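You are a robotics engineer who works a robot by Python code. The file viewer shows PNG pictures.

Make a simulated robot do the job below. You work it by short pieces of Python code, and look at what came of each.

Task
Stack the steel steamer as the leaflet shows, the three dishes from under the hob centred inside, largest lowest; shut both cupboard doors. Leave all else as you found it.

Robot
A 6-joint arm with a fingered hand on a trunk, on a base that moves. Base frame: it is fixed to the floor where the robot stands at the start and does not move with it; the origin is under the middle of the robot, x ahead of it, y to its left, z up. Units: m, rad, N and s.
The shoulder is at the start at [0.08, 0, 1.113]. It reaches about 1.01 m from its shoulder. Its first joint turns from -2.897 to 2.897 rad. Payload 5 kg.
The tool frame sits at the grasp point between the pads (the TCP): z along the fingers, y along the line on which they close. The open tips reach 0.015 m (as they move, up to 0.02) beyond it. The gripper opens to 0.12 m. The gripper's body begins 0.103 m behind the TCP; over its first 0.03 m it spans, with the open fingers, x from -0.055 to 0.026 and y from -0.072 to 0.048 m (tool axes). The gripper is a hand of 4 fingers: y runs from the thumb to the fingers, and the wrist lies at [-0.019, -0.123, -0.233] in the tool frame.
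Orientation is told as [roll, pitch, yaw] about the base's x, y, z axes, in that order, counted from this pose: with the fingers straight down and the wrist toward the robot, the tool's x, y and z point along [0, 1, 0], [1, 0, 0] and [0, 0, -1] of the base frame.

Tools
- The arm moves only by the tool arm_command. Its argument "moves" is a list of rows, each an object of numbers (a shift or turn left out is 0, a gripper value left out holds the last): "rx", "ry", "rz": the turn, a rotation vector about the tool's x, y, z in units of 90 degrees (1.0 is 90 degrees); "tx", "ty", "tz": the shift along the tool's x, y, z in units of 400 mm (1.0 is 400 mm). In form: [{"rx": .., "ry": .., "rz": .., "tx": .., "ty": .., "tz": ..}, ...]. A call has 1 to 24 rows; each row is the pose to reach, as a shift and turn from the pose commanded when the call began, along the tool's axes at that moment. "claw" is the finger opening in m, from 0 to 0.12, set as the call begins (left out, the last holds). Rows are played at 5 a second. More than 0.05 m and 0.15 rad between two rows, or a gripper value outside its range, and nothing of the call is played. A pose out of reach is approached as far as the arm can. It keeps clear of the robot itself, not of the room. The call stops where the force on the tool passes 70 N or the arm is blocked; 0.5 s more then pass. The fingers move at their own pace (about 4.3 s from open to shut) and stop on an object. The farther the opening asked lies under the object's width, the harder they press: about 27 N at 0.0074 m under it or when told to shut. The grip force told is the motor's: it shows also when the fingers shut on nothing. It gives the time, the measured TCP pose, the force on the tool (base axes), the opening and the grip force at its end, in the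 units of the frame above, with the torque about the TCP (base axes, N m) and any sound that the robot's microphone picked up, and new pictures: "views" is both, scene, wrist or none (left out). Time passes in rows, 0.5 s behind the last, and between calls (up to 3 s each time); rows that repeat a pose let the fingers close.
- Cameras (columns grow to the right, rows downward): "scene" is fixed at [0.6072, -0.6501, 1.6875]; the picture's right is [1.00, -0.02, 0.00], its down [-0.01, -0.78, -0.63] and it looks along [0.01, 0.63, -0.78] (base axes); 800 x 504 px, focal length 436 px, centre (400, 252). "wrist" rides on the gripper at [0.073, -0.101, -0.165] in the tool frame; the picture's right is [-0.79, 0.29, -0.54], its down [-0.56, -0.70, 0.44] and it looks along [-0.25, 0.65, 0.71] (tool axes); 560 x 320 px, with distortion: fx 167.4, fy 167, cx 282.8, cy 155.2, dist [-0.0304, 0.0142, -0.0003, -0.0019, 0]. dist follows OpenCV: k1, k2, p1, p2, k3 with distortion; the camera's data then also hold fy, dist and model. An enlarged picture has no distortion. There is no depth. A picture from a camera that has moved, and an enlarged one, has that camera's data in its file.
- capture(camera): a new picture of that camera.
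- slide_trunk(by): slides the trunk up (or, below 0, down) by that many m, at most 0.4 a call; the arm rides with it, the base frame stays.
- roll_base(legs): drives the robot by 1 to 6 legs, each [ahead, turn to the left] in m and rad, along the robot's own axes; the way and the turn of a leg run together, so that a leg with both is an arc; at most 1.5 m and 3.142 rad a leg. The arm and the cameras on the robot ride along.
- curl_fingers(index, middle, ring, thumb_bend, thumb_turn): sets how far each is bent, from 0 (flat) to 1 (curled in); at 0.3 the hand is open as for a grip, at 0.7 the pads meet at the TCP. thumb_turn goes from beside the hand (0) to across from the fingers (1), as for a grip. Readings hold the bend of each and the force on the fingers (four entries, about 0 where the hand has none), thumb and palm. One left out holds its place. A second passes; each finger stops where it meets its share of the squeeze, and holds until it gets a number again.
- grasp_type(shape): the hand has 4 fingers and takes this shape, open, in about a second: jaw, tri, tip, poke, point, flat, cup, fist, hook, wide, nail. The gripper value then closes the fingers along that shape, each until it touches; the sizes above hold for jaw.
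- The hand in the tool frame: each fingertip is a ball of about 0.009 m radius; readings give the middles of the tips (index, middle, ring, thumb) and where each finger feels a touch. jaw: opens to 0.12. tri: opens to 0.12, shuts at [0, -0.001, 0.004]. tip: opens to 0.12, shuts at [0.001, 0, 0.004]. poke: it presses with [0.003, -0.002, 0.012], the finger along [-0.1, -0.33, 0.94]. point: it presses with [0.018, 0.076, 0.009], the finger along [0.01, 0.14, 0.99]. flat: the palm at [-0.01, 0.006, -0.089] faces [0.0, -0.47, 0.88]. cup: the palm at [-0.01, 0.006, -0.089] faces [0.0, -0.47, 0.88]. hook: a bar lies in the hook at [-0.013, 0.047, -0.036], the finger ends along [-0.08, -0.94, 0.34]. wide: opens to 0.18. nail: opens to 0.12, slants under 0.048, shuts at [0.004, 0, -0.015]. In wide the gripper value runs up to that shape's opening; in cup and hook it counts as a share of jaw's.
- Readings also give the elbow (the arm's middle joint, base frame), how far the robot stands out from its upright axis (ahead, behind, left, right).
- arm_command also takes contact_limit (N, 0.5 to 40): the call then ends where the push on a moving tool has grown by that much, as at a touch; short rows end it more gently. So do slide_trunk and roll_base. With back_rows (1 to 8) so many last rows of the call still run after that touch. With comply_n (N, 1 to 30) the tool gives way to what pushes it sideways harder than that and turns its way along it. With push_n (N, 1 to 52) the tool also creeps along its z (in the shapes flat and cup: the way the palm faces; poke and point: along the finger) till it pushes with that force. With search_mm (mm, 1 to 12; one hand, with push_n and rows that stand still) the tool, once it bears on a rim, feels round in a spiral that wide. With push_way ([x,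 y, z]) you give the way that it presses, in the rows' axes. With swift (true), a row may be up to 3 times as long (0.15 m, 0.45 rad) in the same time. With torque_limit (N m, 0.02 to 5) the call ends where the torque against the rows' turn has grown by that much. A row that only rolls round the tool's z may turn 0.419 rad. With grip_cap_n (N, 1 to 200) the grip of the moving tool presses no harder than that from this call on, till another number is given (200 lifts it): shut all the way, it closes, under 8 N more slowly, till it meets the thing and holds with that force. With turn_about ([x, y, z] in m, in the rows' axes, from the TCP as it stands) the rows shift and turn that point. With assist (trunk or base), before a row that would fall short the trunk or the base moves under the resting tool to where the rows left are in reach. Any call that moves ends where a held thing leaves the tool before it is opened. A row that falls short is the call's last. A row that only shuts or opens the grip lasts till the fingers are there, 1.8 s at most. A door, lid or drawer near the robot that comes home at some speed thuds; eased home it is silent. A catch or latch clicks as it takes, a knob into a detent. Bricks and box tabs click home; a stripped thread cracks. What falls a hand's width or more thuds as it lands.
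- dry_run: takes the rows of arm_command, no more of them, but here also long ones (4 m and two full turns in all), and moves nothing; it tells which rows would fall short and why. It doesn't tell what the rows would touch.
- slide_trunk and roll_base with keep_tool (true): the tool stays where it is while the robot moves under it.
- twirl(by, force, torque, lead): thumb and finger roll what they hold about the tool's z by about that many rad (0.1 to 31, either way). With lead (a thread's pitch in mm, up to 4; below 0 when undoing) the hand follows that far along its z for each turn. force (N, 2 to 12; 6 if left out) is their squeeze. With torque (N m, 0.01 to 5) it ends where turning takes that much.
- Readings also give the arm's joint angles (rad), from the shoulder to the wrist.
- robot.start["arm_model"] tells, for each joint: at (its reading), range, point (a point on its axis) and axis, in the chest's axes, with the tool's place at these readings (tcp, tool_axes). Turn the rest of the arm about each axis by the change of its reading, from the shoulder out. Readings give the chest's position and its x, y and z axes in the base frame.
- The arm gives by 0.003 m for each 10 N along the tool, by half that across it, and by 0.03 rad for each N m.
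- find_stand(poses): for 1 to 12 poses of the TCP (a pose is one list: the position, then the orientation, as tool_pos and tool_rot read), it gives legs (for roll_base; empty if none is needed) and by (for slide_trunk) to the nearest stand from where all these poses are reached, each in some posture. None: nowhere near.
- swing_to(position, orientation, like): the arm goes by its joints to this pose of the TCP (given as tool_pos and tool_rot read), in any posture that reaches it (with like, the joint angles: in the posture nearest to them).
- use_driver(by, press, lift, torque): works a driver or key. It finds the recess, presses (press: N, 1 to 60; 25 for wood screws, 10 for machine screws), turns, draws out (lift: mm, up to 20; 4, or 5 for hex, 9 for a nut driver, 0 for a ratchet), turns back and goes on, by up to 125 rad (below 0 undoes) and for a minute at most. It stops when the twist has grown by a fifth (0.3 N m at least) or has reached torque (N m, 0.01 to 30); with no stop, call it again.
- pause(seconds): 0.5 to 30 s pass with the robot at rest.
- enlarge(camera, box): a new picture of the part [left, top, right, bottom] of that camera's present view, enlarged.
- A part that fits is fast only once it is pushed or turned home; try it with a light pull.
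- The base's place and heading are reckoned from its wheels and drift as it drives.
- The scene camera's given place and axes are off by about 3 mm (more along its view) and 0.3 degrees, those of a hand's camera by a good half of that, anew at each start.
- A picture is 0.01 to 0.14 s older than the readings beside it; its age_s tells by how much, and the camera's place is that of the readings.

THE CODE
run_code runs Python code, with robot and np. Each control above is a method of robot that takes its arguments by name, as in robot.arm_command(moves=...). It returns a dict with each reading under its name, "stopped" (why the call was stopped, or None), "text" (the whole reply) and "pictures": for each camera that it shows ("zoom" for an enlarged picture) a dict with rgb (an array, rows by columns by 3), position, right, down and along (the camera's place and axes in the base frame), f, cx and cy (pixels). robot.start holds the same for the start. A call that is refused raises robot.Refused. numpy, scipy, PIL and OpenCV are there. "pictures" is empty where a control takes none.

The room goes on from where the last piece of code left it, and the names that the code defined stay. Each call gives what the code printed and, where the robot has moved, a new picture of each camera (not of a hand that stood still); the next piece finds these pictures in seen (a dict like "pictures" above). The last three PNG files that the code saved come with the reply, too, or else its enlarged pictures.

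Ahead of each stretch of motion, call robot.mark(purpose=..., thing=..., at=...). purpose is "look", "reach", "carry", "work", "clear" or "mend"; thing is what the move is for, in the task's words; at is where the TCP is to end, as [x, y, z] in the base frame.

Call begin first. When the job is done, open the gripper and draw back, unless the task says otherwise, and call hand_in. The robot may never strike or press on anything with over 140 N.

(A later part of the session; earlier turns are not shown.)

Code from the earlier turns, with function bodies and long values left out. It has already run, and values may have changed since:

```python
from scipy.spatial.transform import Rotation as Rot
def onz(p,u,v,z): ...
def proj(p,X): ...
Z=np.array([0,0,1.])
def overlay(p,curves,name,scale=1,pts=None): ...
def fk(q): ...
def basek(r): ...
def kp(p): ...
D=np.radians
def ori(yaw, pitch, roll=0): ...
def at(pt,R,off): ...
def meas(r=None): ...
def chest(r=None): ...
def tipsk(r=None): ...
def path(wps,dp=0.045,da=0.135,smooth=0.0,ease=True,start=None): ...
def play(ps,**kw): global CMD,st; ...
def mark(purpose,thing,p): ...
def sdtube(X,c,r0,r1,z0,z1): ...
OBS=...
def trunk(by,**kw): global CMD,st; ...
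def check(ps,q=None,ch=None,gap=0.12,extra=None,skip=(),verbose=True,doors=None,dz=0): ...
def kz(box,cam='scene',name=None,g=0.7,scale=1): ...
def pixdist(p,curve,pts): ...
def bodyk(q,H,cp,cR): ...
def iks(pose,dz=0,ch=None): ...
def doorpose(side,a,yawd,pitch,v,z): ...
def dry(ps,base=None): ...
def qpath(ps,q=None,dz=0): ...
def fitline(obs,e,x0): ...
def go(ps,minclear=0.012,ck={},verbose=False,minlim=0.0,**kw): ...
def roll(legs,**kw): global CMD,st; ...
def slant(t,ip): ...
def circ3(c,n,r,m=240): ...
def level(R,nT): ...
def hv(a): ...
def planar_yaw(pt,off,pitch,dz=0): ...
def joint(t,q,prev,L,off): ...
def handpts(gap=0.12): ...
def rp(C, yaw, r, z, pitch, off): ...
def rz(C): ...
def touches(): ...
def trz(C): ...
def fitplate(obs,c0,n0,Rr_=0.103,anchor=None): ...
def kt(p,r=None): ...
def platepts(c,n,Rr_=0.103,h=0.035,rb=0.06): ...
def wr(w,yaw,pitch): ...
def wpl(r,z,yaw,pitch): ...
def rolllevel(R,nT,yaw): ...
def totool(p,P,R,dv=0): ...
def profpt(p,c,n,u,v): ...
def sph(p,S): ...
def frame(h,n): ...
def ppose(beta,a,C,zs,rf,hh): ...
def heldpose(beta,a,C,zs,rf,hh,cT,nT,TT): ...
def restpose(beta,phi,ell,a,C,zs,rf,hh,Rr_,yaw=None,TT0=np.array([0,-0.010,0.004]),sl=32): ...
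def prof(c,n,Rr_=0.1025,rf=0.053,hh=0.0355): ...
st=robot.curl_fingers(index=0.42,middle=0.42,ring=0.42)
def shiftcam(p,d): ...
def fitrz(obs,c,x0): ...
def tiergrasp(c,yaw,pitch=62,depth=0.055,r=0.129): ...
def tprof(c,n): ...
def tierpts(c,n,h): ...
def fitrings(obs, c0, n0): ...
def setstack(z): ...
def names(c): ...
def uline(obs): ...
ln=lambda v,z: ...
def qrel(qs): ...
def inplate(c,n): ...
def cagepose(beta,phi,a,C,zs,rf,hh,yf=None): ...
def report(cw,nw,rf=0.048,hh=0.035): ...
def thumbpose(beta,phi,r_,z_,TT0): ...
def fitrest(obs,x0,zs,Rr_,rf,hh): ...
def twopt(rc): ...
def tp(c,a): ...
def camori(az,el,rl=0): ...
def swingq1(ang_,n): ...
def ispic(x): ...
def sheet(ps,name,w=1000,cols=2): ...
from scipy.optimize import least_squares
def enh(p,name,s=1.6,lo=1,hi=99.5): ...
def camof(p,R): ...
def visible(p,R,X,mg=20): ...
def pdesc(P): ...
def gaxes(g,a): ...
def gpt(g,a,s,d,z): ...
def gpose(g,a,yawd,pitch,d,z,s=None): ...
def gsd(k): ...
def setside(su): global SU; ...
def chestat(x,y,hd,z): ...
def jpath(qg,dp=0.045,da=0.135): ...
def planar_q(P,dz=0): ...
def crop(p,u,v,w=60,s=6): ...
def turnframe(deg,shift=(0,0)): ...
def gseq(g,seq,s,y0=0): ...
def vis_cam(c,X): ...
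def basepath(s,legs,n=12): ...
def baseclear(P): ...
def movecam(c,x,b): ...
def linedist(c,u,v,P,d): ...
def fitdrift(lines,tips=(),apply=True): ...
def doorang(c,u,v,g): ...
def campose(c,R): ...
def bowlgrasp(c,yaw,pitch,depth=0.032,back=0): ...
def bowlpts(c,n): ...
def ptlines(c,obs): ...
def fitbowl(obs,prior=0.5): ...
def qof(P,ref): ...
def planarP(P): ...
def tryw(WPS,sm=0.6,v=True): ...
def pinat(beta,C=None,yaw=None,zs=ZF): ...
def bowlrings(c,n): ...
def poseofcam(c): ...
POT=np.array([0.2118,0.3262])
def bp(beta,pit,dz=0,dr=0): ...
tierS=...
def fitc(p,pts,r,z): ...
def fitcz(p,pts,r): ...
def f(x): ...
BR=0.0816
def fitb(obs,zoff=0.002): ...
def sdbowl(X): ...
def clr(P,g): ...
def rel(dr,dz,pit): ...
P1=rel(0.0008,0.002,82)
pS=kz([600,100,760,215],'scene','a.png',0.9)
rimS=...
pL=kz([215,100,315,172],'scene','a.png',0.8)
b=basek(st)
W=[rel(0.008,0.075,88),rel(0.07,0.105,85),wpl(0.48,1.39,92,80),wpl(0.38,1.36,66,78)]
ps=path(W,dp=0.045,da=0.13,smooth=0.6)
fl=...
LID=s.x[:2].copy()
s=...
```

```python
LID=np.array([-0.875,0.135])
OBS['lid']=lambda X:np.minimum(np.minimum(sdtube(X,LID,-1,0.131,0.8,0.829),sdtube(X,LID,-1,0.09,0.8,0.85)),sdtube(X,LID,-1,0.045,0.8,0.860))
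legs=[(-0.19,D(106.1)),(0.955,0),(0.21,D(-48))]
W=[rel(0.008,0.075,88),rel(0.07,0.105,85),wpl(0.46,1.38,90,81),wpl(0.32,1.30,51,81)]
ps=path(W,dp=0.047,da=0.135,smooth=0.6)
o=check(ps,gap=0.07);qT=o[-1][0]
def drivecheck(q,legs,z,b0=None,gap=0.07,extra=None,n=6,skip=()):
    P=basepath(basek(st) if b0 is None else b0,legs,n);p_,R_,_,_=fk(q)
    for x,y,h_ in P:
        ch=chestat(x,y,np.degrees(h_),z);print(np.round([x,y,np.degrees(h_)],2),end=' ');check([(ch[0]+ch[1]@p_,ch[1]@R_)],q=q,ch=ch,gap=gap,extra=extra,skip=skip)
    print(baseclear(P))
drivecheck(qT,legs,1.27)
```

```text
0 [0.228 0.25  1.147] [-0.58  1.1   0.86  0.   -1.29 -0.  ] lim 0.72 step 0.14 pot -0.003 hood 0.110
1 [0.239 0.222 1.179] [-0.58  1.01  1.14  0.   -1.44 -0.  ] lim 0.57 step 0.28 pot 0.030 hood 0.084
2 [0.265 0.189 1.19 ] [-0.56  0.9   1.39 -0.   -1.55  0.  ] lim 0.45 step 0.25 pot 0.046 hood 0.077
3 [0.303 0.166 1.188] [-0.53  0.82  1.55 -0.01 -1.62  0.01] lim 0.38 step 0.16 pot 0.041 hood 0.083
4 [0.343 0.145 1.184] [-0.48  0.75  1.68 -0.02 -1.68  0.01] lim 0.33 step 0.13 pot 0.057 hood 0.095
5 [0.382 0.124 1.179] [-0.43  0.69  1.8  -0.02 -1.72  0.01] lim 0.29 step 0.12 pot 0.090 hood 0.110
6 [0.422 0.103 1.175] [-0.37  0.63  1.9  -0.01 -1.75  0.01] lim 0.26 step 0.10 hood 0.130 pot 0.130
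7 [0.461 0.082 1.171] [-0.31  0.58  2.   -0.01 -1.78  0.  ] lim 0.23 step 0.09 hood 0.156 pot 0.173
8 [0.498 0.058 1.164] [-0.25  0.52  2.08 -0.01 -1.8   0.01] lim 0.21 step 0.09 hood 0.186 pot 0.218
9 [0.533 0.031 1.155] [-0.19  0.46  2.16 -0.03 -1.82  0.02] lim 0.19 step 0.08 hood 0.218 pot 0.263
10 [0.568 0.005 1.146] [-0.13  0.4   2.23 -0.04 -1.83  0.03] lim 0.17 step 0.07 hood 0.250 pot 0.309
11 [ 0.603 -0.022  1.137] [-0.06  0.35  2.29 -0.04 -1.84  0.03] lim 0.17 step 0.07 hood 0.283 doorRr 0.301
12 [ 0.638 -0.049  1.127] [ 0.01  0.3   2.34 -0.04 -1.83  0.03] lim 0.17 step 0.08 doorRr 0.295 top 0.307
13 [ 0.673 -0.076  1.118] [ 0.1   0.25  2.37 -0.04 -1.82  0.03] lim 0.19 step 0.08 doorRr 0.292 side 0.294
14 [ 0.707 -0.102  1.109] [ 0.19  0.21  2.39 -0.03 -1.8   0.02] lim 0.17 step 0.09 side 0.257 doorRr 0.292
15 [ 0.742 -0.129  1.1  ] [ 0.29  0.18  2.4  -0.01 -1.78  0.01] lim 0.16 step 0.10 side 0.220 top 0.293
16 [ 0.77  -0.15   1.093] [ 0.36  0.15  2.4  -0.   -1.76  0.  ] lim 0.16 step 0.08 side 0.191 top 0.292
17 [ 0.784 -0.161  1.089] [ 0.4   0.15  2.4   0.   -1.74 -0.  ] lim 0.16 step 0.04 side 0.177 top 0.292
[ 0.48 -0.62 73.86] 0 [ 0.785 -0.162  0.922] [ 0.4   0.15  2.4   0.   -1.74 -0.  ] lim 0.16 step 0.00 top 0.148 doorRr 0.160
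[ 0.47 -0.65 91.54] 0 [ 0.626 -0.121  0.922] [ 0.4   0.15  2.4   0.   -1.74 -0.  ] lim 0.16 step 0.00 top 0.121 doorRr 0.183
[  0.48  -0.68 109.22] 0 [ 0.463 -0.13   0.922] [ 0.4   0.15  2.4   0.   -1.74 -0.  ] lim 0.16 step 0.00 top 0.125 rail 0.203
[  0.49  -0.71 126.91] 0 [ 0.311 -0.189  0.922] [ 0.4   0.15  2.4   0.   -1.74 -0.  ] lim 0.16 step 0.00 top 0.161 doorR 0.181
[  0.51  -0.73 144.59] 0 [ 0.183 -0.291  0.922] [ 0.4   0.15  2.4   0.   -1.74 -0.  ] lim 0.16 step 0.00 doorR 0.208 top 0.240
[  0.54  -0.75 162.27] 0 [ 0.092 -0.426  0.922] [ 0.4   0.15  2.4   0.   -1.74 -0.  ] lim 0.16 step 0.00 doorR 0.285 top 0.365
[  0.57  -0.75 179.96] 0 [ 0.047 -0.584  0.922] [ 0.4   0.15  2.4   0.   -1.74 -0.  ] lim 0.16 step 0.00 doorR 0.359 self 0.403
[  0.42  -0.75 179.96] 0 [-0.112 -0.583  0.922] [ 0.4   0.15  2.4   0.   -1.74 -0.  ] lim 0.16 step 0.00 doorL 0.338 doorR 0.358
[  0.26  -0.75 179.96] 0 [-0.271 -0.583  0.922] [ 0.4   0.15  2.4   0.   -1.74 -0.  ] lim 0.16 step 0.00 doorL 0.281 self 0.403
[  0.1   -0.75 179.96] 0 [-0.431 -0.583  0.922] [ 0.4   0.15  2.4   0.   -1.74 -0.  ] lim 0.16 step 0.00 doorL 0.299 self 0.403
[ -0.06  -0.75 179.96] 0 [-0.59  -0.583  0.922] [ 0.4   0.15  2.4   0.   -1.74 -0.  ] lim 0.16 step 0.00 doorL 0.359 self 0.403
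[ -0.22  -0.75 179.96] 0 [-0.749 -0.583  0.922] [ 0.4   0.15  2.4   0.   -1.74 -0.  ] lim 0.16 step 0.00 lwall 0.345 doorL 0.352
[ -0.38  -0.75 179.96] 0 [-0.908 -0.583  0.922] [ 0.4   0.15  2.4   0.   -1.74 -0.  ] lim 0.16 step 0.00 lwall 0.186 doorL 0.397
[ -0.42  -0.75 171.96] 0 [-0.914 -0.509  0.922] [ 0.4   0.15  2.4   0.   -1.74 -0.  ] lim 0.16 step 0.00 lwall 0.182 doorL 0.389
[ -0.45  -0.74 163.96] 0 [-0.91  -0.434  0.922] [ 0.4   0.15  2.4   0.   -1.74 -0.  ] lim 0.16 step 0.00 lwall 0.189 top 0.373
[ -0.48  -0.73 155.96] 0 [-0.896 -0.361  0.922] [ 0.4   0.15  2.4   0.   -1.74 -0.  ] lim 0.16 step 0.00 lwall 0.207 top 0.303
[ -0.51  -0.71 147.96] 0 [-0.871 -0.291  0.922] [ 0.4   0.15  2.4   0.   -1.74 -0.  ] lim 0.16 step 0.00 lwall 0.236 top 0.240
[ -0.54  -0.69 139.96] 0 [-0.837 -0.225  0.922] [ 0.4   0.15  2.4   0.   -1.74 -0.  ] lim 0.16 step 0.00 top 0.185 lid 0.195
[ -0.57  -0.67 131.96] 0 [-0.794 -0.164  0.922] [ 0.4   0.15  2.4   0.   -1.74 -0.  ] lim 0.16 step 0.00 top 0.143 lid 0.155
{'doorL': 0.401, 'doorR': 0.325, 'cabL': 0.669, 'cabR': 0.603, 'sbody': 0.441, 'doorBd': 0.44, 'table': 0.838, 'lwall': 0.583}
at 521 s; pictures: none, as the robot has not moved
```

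```python
W=[rel(0.0,0.078,87),rel(0.07,0.107,85),wpl(0.46,1.385,90,81),wpl(0.32,1.30,51,81)]
ps=path(W,dp=0.047,da=0.135,smooth=0.6)
mark('clear','third (smallest) dish',W[-1][0])
go(ps,ck=dict(gap=0.036),claw=0.066,grip_cap_n=200)
mark('reach','steamer lid',[*LID,0.884])
trunk(1.27-st['chest position'][2])
roll(legs)
pw=kz([0,0,560,320],'wrist','b.png',0.7,scale=2)
```

```text
rows 18 clear 0.017 lim 0.16 step 0.28 every row is in reach
t 525.5 stop: None | p [ 0.785  -0.1604  1.0927] err mm [1.  0.8 3.6] deg [-0.75  0.17  0.12] F [-0.1  0.7 -0.5] T [ 0.03  0.03 -0.01] gap 0.064 grip 0.0 ff [0.1, 0.1, 0.0, 0.1, 0.0, 0.0] q [0.394, 0.162, 0.0, 2.4, -0.007, -1.77, -0.005] chest z 1.4375
   > joints allow a turn about the tool's z of: [0.873, -1.047]
t 528.0 stop: None | p [ 0.7836 -0.1596  0.9277] err mm [-0.4  1.6  6.3] deg [-0.78  0.05  0.1 ] F [ 1.1 -0.6 -0.3] T [ 0.    0.   -0.01] gap 0.064 grip 0.0 ff [0.1, 0.1, 0.0, 0.0, 0.0, 0.0] q [0.394, 0.166, 0.0, 2.4, -0.007, -1.773, -0.005] chest z 1.2698
t 541.6 stop: None | p [-0.7678 -0.1008  0.9261] err mm [0. 0. 0.] deg [0. 0. 0.] F [ 0.2 -1.   0.5] T [-0.    0.02  0.01] gap 0.064 grip 0.0 ff [0.0, 0.1, 0.1, 0.0, 0.1, 0.0] q [0.394, 0.164, 0.0, 2.4, -0.007, -1.773, -0.005] chest z 1.2711
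   > cut short: leg 1
base [-0.558  -0.6156] 129.8355057872914
at 542 s; pictures: scene, wrist, b.png
```

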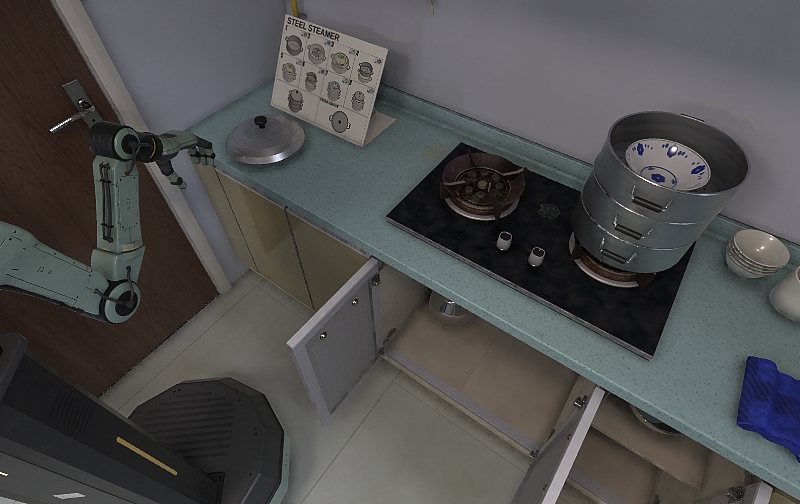

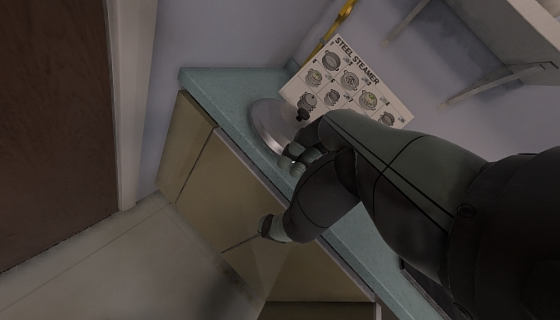

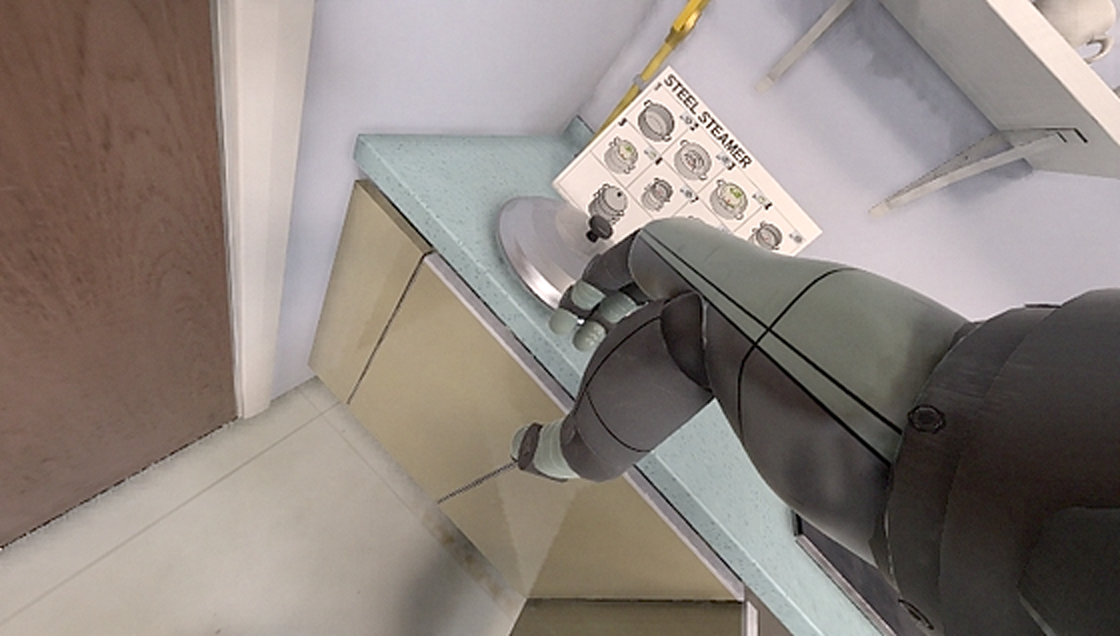

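```python
pW=kz([165,25,345,165],'wrist','a.png',0.7,scale=2)
pS=kz([140,105,300,205],'scene',None,0.7)
overlay(pS,[],'b.png',pts=tipsk())
pB_=kz([100,330,400,504],'scene',None,0.7)
b=basek(st);overlay(pB_,[circ3([b[0],b[1],0.19],Z,0.30,90)],'c.png')
print(proj(pW,np.array([[*LID,0.884],[-1.155,-0.016,0.80],[-1.026,0.297,0.80]])))
```

```text
[[684.2022 382.255 ]
 [  1.8759 131.5953]
 [576.7587 273.2731]]
at 542 s; pictures: a.png, b.png, c.png
```

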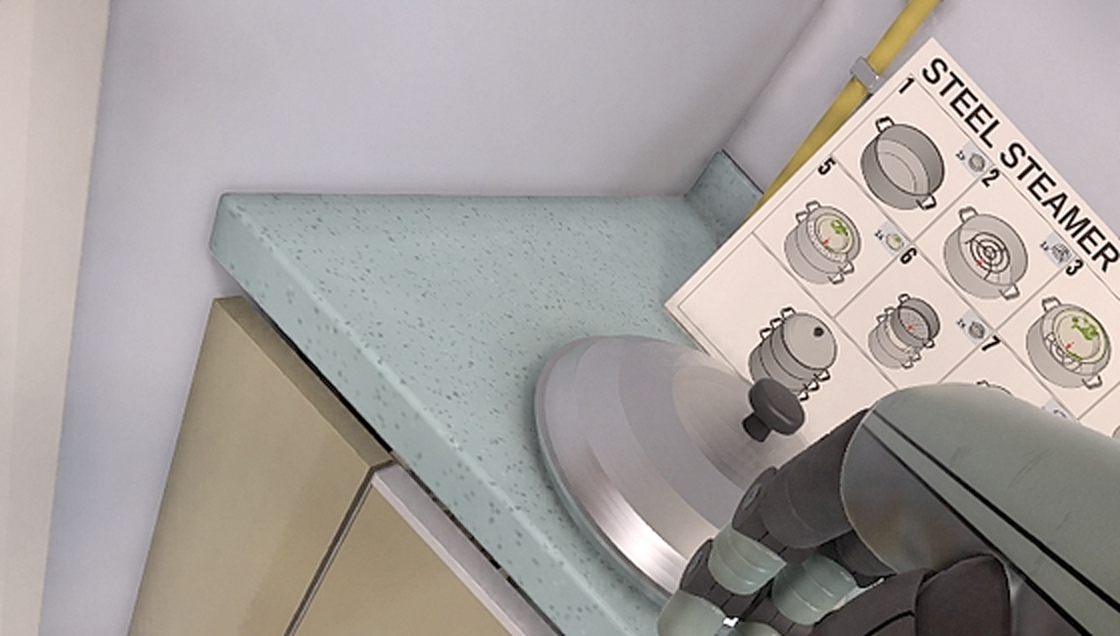

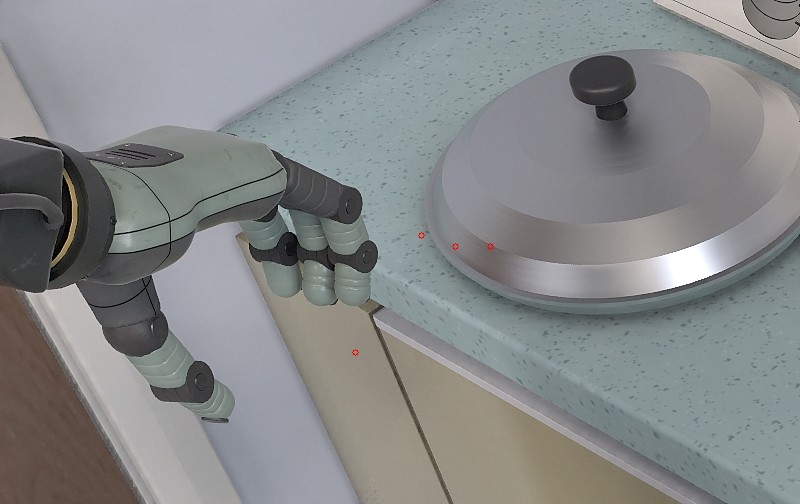

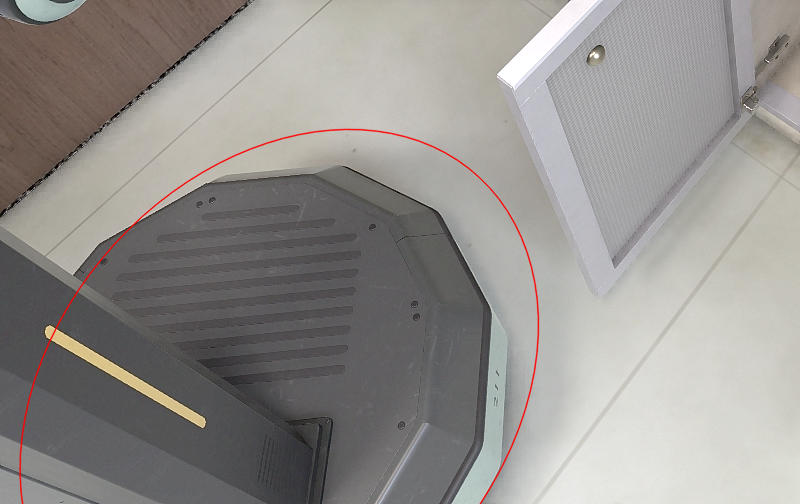

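```python
T=tipsk()
leafc=onz(pL,440,35,0.803);print(leafc)
off=np.array([0.001,0.004,0])
L=ptlines(pW,[((776,406),np.array([-0.8751,0.1382,0.884])-off),((664,305),leafc-off)])
fitdrift(L,[(pS,285,280,T[0]),(pS,320,289,T[1]),(pS,353,289,T[2]),(pS,217,403,T[3])])
CMD=meas();b=basek(st);print(b[:2],np.degrees(b[2]),pdesc(CMD))
pW=kp(pW['raw']);pW=kz([165,25,345,165],'wrist',None,0.7,scale=2)
overlay(pW,[circ3([*LID,0.812],Z,0.131,90),circ3([*LID,0.888],Z,0.02,30),circ3([*LID,0.8785],Z,0.02,30),np.array([[u,-0.016,0.80] for u in np.linspace(-1.15,-0.9,10)])],'a.png')
```

```text
[-1.0222  0.2971  0.803 ]
drift [-0.0087 -0.059 ] 2.278430671261315 res mm [ 0.5  0.4 -0.3  0.2  0.1 -0.4 -0.4  0.1 -0.1 -0.2 -0.3  0.2  0.5 -0.4 -0.4  0.3]
[-0.5668 -0.6746] 132.11393645855273 (array([-0.7969, -0.1685,  0.9261]), 'yaw 106.7 pitch 8.4', 'x', array([-0.94, -0.33, -0.01]))
at 542 s; pictures: a.png
```

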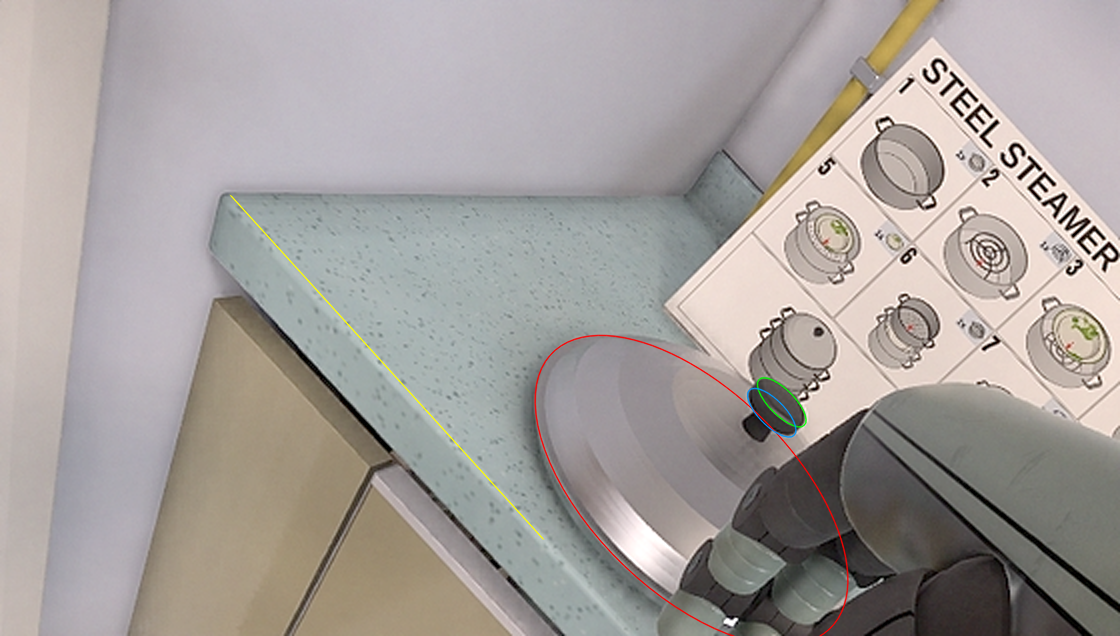

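```python
cp,cR=chest();sh=(cp+cR@[0.08,0,0])[:2]
LID=np.array([-0.8755,0.1345]);KT=np.array([-0.003,0.001,0.0])
yawL=planar_yaw([*LID,0.883],KT,90);print(yawL)
GL=at([*LID,0.883],ori(yawL,90),KT)
W=[(GL[0]-hv(yawL)*0.07+Z*0.06,ori(yawL,89)),(GL[0]+Z*0.03,GL[1])]
ps=path(W,smooth=0.5)
mark('reach','steamer lid knob',GL[0])
go(ps,ck=dict(gap=0.066),verbose=True)
pW=kz([215,120,335,260],'wrist',None,0.7,scale=2)
pS=kz([215,85,305,150],'scene',None,0.7)
rg=[circ3([*LID,0.812],Z,0.131,90),circ3([*LID,0.888],Z,0.02,30),circ3([*LID,0.8785],Z,0.02,30)]
overlay(pW,rg,'a.png',pts=tipsk());overlay(pS,[],'b.png',pts=tipsk()+off)
```

```text
107.5328130046367
rows 9 clear 0.039 lim 0.24 step 0.20 every row is in reach
0 [-0.802 -0.147  0.928] [ 0.4   0.22  2.33 -0.   -1.77 -0.01] lim 0.24 step 0.07 top 0.138 lid 0.144
1 [-0.813 -0.107  0.931] [ 0.41  0.31  2.2   0.   -1.76 -0.01] lim 0.25 step 0.13 lid 0.118 top 0.120
2 [-0.823 -0.068  0.933] [ 0.41  0.41  2.06  0.   -1.73 -0.01] lim 0.28 step 0.14 lid 0.100 top 0.113
3 [-0.833 -0.028  0.936] [ 0.42  0.5   1.91  0.   -1.7  -0.  ] lim 0.31 step 0.15 lid 0.082 top 0.115
4 [-0.843  0.011  0.939] [ 0.42  0.59  1.75  0.   -1.65 -0.  ] lim 0.35 step 0.16 lid 0.077 top 0.115
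5 [-0.853  0.051  0.94 ] [ 0.43  0.69  1.57  0.   -1.59 -0.  ] lim 0.41 step 0.18 lid 0.068 top 0.117
6 [-0.864  0.089  0.932] [ 0.43  0.78  1.37  0.   -1.5   0.  ] lim 0.51 step 0.20 lid 0.058 top 0.108
7 [-0.874  0.118  0.919] [ 0.43  0.85  1.2   0.   -1.4   0.  ] lim 0.61 step 0.18 lid 0.046 top 0.096
8 [-0.878  0.133  0.913] [ 0.43  0.89  1.1   0.   -1.34  0.  ] lim 0.67 step 0.10 lid 0.039 leaf 0.084
t 543.7 stop: None | p [-0.8772  0.1341  0.9117] err mm [ 0.9  1.5 -1.3] deg [-0.4   0.11  0.23] F [ 0.  -0.6  0.2] T [ 0.04 -0.02 -0.02] gap 0.064 grip 0.1 ff [0.0, 0.0, 0.1, 0.0, 0.0, 0.1] q [0.431, 0.895, 0.0, 1.087, 0.007, -1.344, -0.005] chest z 1.2723
   > joints allow a turn about the tool's z of: [1.047, -0.873]
at 544 s; pictures: scene, wrist, a.png, b.png
```

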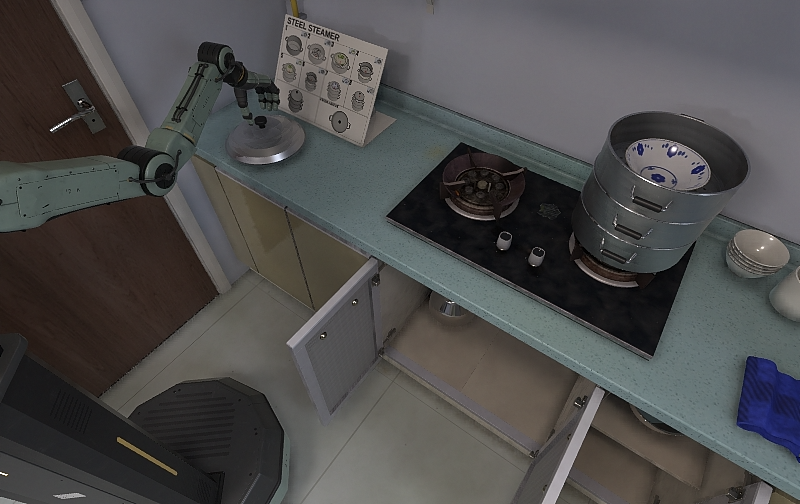

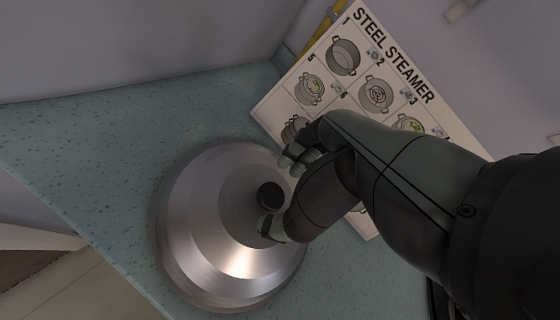

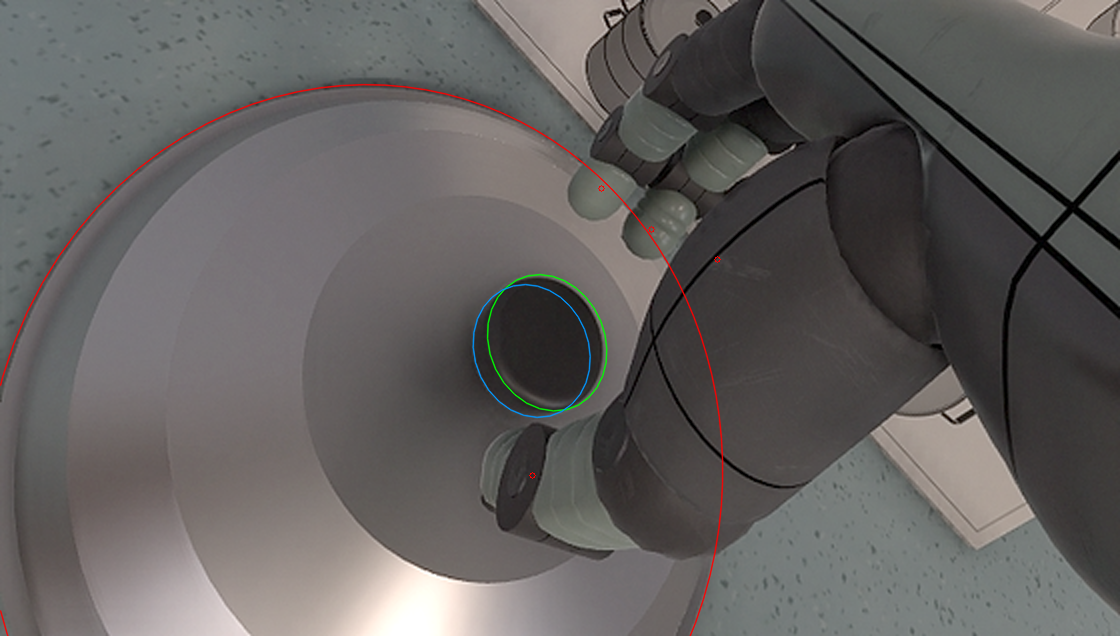

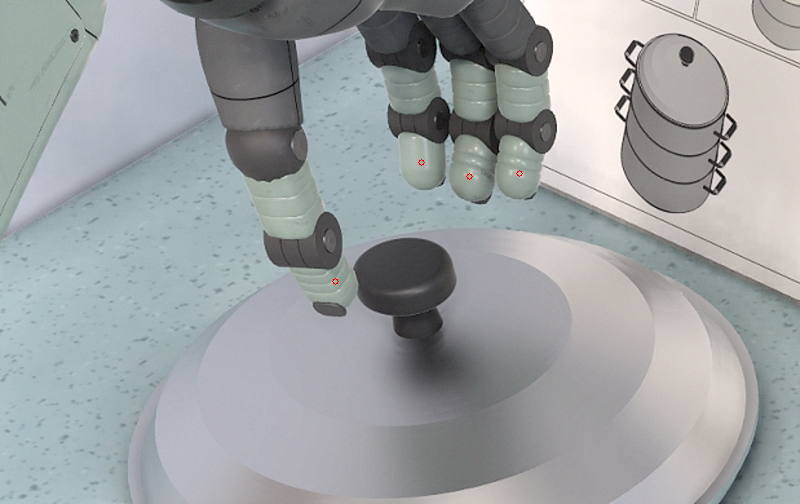

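```python
G=(GL[0]+[-0.0005,-0.001,0.0005],GL[1])
play(path([G],dp=0.012),claw=0.056)
play([G,G],claw=0.0)
print(st['fingertips'],st['bend'])
pW=kz([215,120,335,260],'wrist','a.png',0.7,scale=2)
pS=kz([215,85,305,150],'scene','b.png',0.7)
```

```text
t 544.9 stop: None | p [-0.8781  0.1319  0.8822] err mm [ 0.4  0.2 -1.3] deg [-0.11  0.15  0.23] F [ 0.2  0.1 -0.9] T [-0.03  0.02  0.02] gap 0.056 grip 0.0 ff [0.0, 0.1, 0.0, 0.0, 0.0, 0.0] q [0.428, 0.86, 0.0, 1.065, 0.003, -1.279, -0.003] chest z 1.2723
   > joints allow a turn about the tool's z of: [1.047, -0.873]
t 547.7 stop: None | p [-0.8786  0.1328  0.8829] err mm [-0.1  1.1 -0.6] deg [-0.2   0.24  0.23] F [ 0.6 -0.3  0.1] T [-0.02  0.04  0.  ] gap 0.024 grip 27.0 ff [21.8, 7.8, 0.0, 0.0, 23.8, 0.0] q [0.429, 0.862, 0.0, 1.063, 0.005, -1.281, -0.002] chest z 1.2723
   > mean force: [-0.02, -0.02, 0.1]
   > touch: [[0.0055, 0.02, 0.0011], [-0.0121, 0.0212, -0.0032], -, [0.0007, -0.0151, -0.0045]]
   > joints allow a turn about the tool's z of: [1.047, -0.873]
[[0.0091, 0.0187, 0.0037], [-0.0138, 0.0211, 0.004], [-0.0349, 0.0154, -0.0006], [-0.001, -0.0178, 0.0021]] [0.64, 0.63, 0.66, 0.62, 1.0]
at 548 s; pictures: scene, wrist, a.png, b.png
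```

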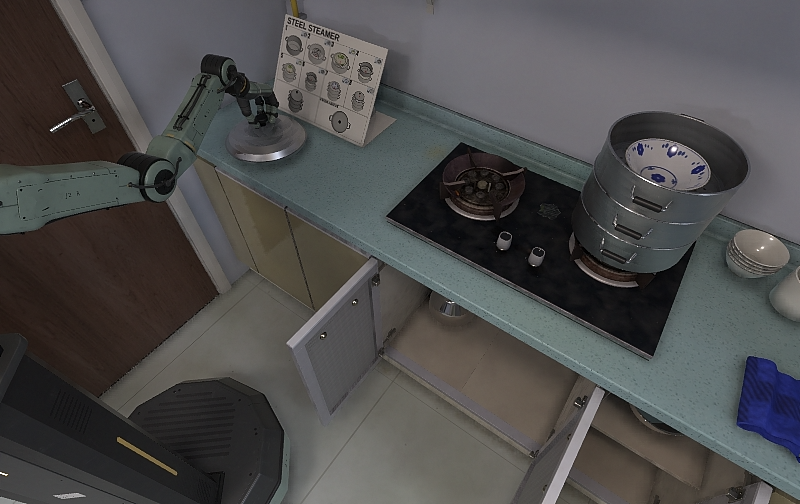

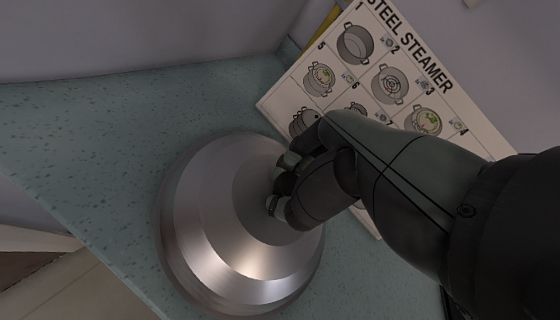

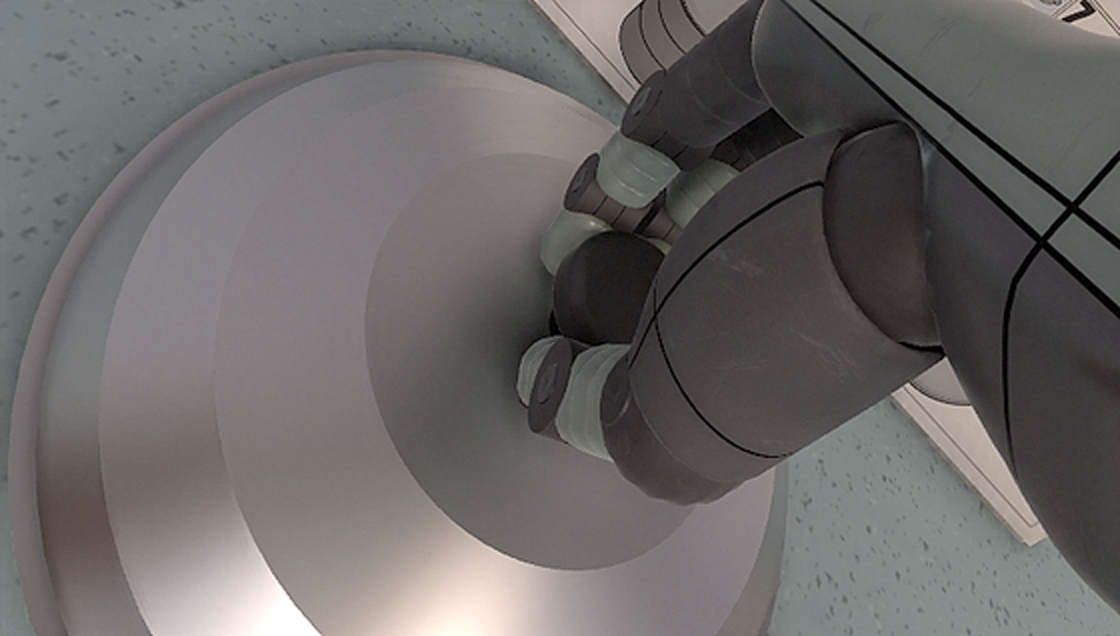

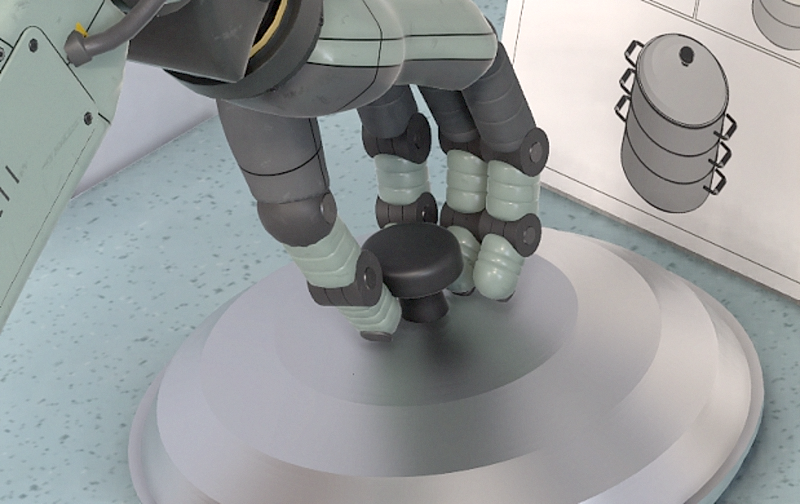

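```python
mark('carry','steamer lid',[*POT,1.21])
play(path([(G[0]+Z*0.05-hv(yawL)*0.005,G[1])],dp=0.014))
print(st['fingertips'],st['bend'])
pW=kz([140,110,360,320],'wrist','a.png',0.6,scale=2)
pS=kz([205,80,315,165],'scene','b.png',0.7)
```

```text
t 549.4 stop: None | p [-0.878   0.127   0.9344] err mm [-0.9  0.2  0.9] deg [-0.2   0.24  0.23] F [-0.3  0.1 -2. ] T [-0.01  0.02  0.  ] gap 0.024 grip 27.3 ff [20.8, 8.9, 0.0, 0.0, 23.5, 0.0] q [0.428, 0.894, 0.0, 1.154, 0.005, -1.403, -0.002] chest z 1.2723
   > touch: [[0.0042, 0.0202, -0.0002], [-0.0131, 0.0198, -0.0012], -, [0.0002, -0.0158, -0.0049]]
   > joints allow a turn about the tool's z of: [1.222, -0.873]
[[0.0084, 0.0185, 0.0038], [-0.015, 0.0205, 0.0039], [-0.0349, 0.0154, -0.0006], [-0.001, -0.0178, 0.0021]] [0.64, 0.63, 0.66, 0.62, 1.0]
at 549 s; pictures: scene, wrist, a.png, b.png
```

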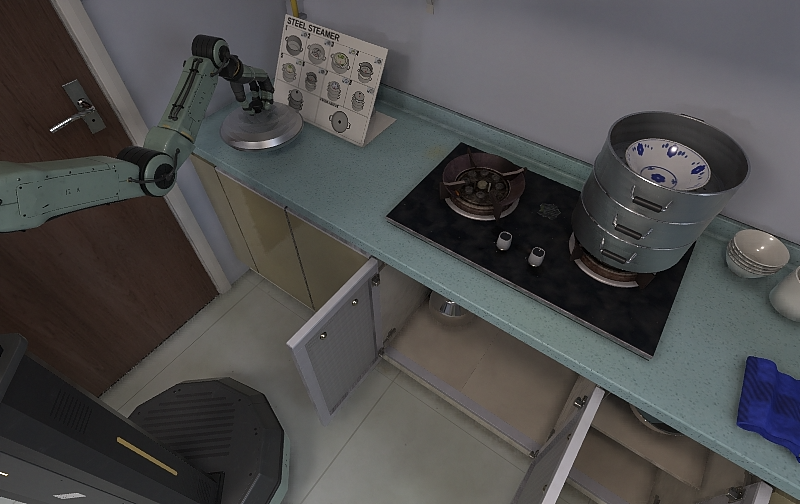

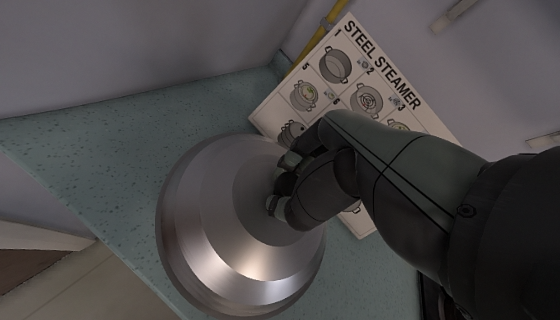

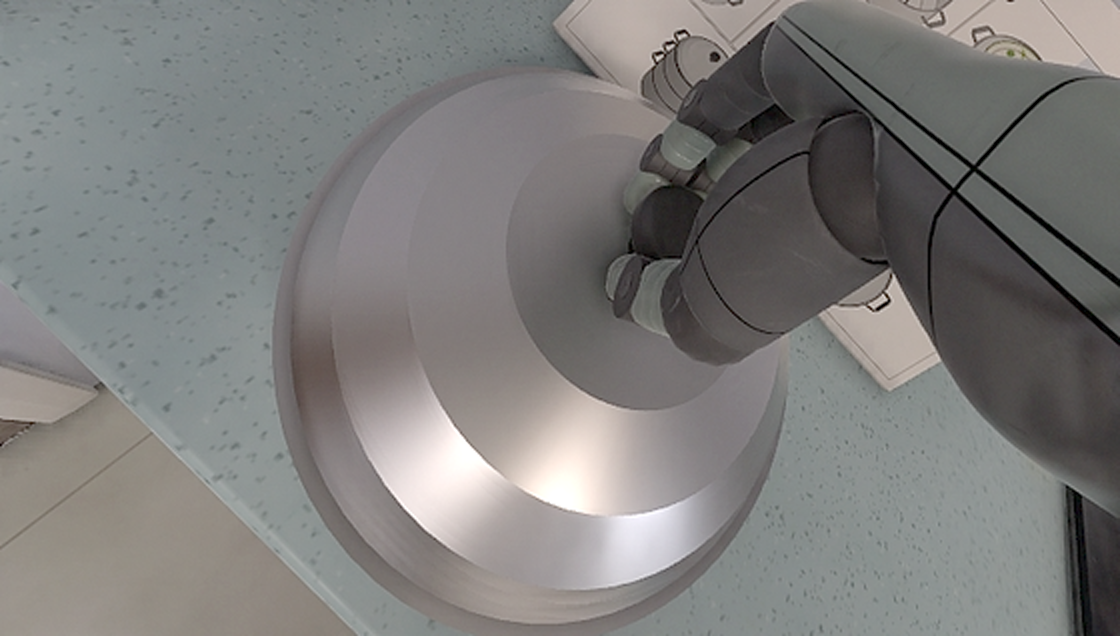

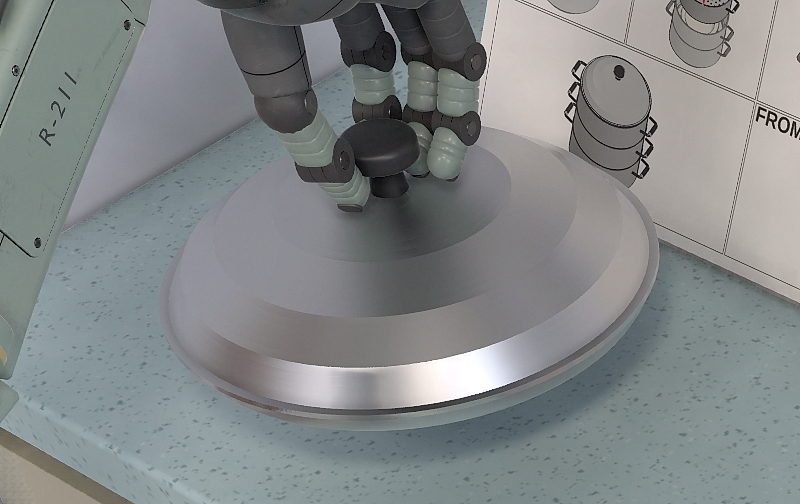

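```python
p,R=meas();cS=totool(pS,p+off,R);cWr=kt(pW)
flW=[(272,350),(280,270),(312,190),(370,120),(440,80),(520,65),(590,75),(283,440),(325,530),(400,602),(470,630),(620,626),(700,580),(760,500),(787,400)]
r3W=[(331,320),(340,255),(372,183),(420,128),(340,405),(380,495),(450,560),(520,586),(580,590),(660,570),(720,525)]
r4W=[(408,280),(415,220),(440,162),(420,360),(465,445),(530,497),(600,516),(660,510),(720,478)]
flS=[(161,305),(168,268),(172,345),(215,388),(290,412),(360,416),(450,402),(540,366),(610,318),(650,272),(659,240),(650,207)]
r4S=[(216,240),(235,283),(290,311),(350,317),(430,305),(510,271),(565,225),(578,195)]
def f(x):
    n=Rot.from_rotvec([x[3],x[4],0]).apply([0,0,-1.]);c=x[:3]
    return np.r_[pixdist(cWr,circ3(c,n,0.131,360),flW),pixdist(cWr,circ3(c+n*x[5],n,x[6],360),r3W),pixdist(cWr,circ3(c+n*x[7],n,x[8],360),r4W),0.5*pixdist(cS,circ3(c+x[9:12],n,0.131,360),flS),0.5*pixdist(cS,circ3(c+x[9:12]+n*x[7],n,x[8],360),r4S),0.2*x[9:12]]
s=least_squares(f,[0,0,0.07,0,0,0.018,0.1146,0.032,0.0925,0,0,0]);x=s.x;print(x,np.sqrt(np.mean(s.fun**2)))
cTl=x[:3].copy();nTl=Rot.from_rotvec([x[3],x[4],0]).apply([0,0,-1.]);print(cTl,nTl,'tilt',np.degrees(np.arccos((R@nTl)[2])),R@nTl)
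LR=x[5:9].copy()
def lidpts(c,n): return np.c_[np.vstack([circ3(c,n,0.131,33),circ3(c-n*0.012,n,0.125,33),circ3(c+n*0.032,n,0.0925,13)]),np.full(79,0.001)]
CK=dict(gap=0.024,extra=lidpts(cTl,nTl),skip=('lid',));OBS.pop('lid',None)
```

```text
[-0.0103  0.0012  0.0653  0.0082 -0.0279  0.0117  0.1148  0.032   0.0928  0.003   0.0016 -0.0028] 0.0009140007409879792
[-0.0103  0.0012  0.0653] [ 0.0279  0.0082 -0.9996] tilt 1.436085639483775 [-0.0249  0.0027  0.9997]
at 549 s; pictures: none, as the robot has not moved
```

```python
b=basek(st)
W=[wpl(0.33,1.165,103,80)]
ps=path(W,dp=0.04)
o=check(ps,**CK);qT=o[-1][0];print(dry(ps))
legs=[(-0.21,D(180)-b[2]),(-0.585,0),(0.325,D(-93))]
drivecheck(qT,legs,1.272,gap=0.024,extra=CK['extra'])
```

```text
0 [-0.868  0.108  0.935] [ 0.43  0.82  1.29 -0.   -1.46  0.  ] lim 0.55 step 0.14 top 0.043 leaf 0.047
1 [-0.852  0.073  0.938] [ 0.44  0.72  1.5  -0.   -1.54  0.  ] lim 0.47 step 0.20 top 0.045 leaf 0.081
2 [-0.836  0.039  0.941] [ 0.45  0.63  1.67 -0.01 -1.6   0.  ] lim 0.40 step 0.18 top 0.048 rail 0.101
3 [-0.819  0.005  0.944] [ 0.45  0.55  1.84 -0.01 -1.66  0.01] lim 0.35 step 0.16 top 0.053 rail 0.108
4 [-0.803 -0.03   0.947] [ 0.46  0.47  1.99 -0.01 -1.71  0.  ] lim 0.30 step 0.15 top 0.059 rail 0.115
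5 [-0.787 -0.064  0.95 ] [ 0.48  0.4   2.13 -0.01 -1.75  0.  ] lim 0.25 step 0.14 top 0.067 rail 0.124
6 [-0.771 -0.099  0.953] [ 0.49  0.32  2.26 -0.   -1.79  0.  ] lim 0.22 step 0.13 top 0.075 rail 0.133
7 [-0.758 -0.126  0.956] [ 0.5   0.26  2.36  0.   -1.81 -0.  ] lim 0.20 step 0.10 top 0.082 rail 0.143
8 [-0.751 -0.14   0.957] [ 0.51  0.23  2.41  0.   -1.82 -0.  ] lim 0.16 step 0.05 top 0.086 rail 0.149
every row is in reach
[ -0.57  -0.67 132.23] 0 [-0.75  -0.142  0.957] [ 0.51  0.23  2.41  0.   -1.82 -0.  ] lim 0.16 step 0.00 top 0.087 rail 0.150
[ -0.54  -0.7  140.19] 0 [-0.796 -0.197  0.957] [ 0.51  0.23  2.41  0.   -1.82 -0.  ] lim 0.16 step 0.00 top 0.099 rail 0.175
[ -0.51  -0.72 148.15] 0 [-0.835 -0.257  0.957] [ 0.51  0.23  2.41  0.   -1.82 -0.  ] lim 0.16 step 0.00 top 0.134 lwall 0.187
[ -0.48  -0.74 156.11] 0 [-0.865 -0.323  0.957] [ 0.51  0.23  2.41  0.   -1.82 -0.  ] lim 0.16 step 0.00 lwall 0.154 top 0.187
[ -0.45  -0.75 164.08] 0 [-0.886 -0.392  0.957] [ 0.51  0.23  2.41  0.   -1.82 -0.  ] lim 0.16 step 0.00 lwall 0.131 top 0.249
[ -0.42  -0.75 172.04] 0 [-0.897 -0.463  0.957] [ 0.51  0.23  2.41  0.   -1.82 -0.  ] lim 0.16 step 0.00 lwall 0.119 top 0.316
[ -0.38  -0.76 180.  ] 0 [-0.897 -0.535  0.957] [ 0.51  0.23  2.41  0.   -1.82 -0.  ] lim 0.16 step 0.00 lwall 0.116 top 0.385
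[ -0.28  -0.76 180.  ] 0 [-0.8   -0.535  0.957] [ 0.51  0.23  2.41  0.   -1.82 -0.  ] lim 0.16 step 0.00 lwall 0.214 doorL 0.356
[ -0.19  -0.76 180.  ] 0 [-0.702 -0.535  0.957] [ 0.51  0.23  2.41  0.   -1.82 -0.  ] lim 0.16 step 0.00 lwall 0.311 doorL 0.318
[ -0.09  -0.76 180.  ] 0 [-0.605 -0.535  0.957] [ 0.51  0.23  2.41  0.   -1.82 -0.  ] lim 0.16 step 0.00 doorL 0.250 top 0.385
[  0.01  -0.76 180.  ] 0 [-0.507 -0.535  0.957] [ 0.51  0.23  2.41  0.   -1.82 -0.  ] lim 0.16 step 0.00 doorL 0.200 top 0.385
[  0.11  -0.76 180.  ] 0 [-0.41  -0.535  0.957] [ 0.51  0.23  2.41  0.   -1.82 -0.  ] lim 0.16 step 0.00 doorL 0.180 top 0.385
[  0.2   -0.76 180.  ] 0 [-0.312 -0.535  0.957] [ 0.51  0.23  2.41  0.   -1.82 -0.  ] lim 0.16 step 0.00 doorL 0.183 top 0.385
[  0.15  -0.75 164.5 ] 0 [-0.288 -0.397  0.957] [ 0.51  0.23  2.41  0.   -1.82 -0.  ] lim 0.16 step 0.00 doorL 0.179 top 0.254
[  0.1   -0.73 149.  ] 0 [-0.227 -0.272  0.957] [ 0.51  0.23  2.41  0.   -1.82 -0.  ] lim 0.16 step 0.00 top 0.145 doorL 0.152
[  0.06  -0.69 133.5 ] 0 [-0.135 -0.167  0.957] [ 0.51  0.23  2.41  0.   -1.82 -0.  ] lim 0.16 step 0.00 top 0.091 rail 0.160
[  0.03  -0.65 118.  ] 0 [-0.018 -0.09   0.957] [ 0.51  0.23  2.41  0.   -1.82 -0.  ] lim 0.16 step 0.00 top 0.075 knobs 0.088
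[  0.01  -0.6  102.5 ] 0 [ 0.115 -0.047  0.957] [ 0.51  0.23  2.41  0.   -1.82 -0.  ] lim 0.16 step 0.00 knobs 0.059 top 0.063
[ 0.   -0.55 87.  ] 0 [ 0.254 -0.042  0.957] [ 0.51  0.23  2.41  0.   -1.82 -0.  ] lim 0.16 step 0.00 top 0.059 pot 0.071
{'doorL': 0.398, 'doorR': 0.375, 'cabL': 0.638, 'cabR': 0.651, 'sbody': 0.795, 'doorBd': 0.809, 'table': 0.833, 'lwall': 0.583}
at 549 s; pictures: scene, wrist
```

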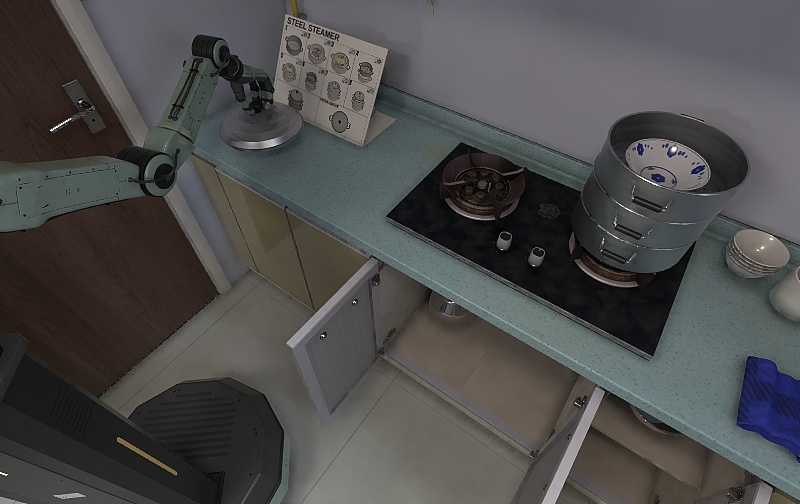

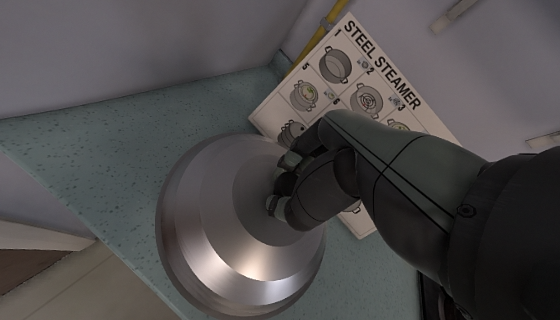

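```python
go(ps,ck=CK)
legs=[(-0.21,D(180)-b[2]),(-0.58,0),(0.305,D(-93))]
roll(legs)
pS=kz([520,200,800,420],'scene','a.png',0.7)
pW=kz([0,0,560,320],'wrist','b.png',0.7,scale=2)
```

```text
rows 9 clear 0.043 lim 0.16 step 0.20 every row is in reach
t 551.7 stop: None | p [-0.7514 -0.1396  0.9587] err mm [-0.3  0.5  1.8] deg [-0.13 -0.09 -0.29] F [-0.3  0.1 -3.9] T [-0.09  0.03  0.04] gap 0.0239 grip 26.8 ff [19.9, 8.1, 0.1, 0.0, 22.6, 0.1] q [0.506, 0.244, 0.0, 2.409, -0.003, -1.834, 0.002] chest z 1.2723
   > touch: [[0.0041, 0.0201, -0.0004], [-0.0125, 0.0186, -0.0017], -, [0.0, -0.0156, -0.0044]]
   > joints allow a turn about the tool's z of: [0.873, -0.873]
t 562.6 stop: None | p [ 0.2351 -0.0482  0.9587] err mm [0. 0. 0.] deg [0. 0. 0.] F [-0.3 -0.5 -3.1] T [-0.01  0.01  0.01] gap 0.0239 grip 26.9 ff [22.4, 9.9, 0.0, 0.0, 24.1, 0.0] q [0.504, 0.246, 0.0, 2.407, -0.005, -1.838, 0.002] chest z 1.2697
   > touch: [[0.0042, 0.019, -0.0015], [-0.0119, 0.0172, 0.001], -, [-0.001, -0.0174, -0.0038]]
   > cut short: leg 3
base [ 0.0003 -0.5601] 88.39725669007092
at 563 s; pictures: scene, wrist, a.png, b.png
```

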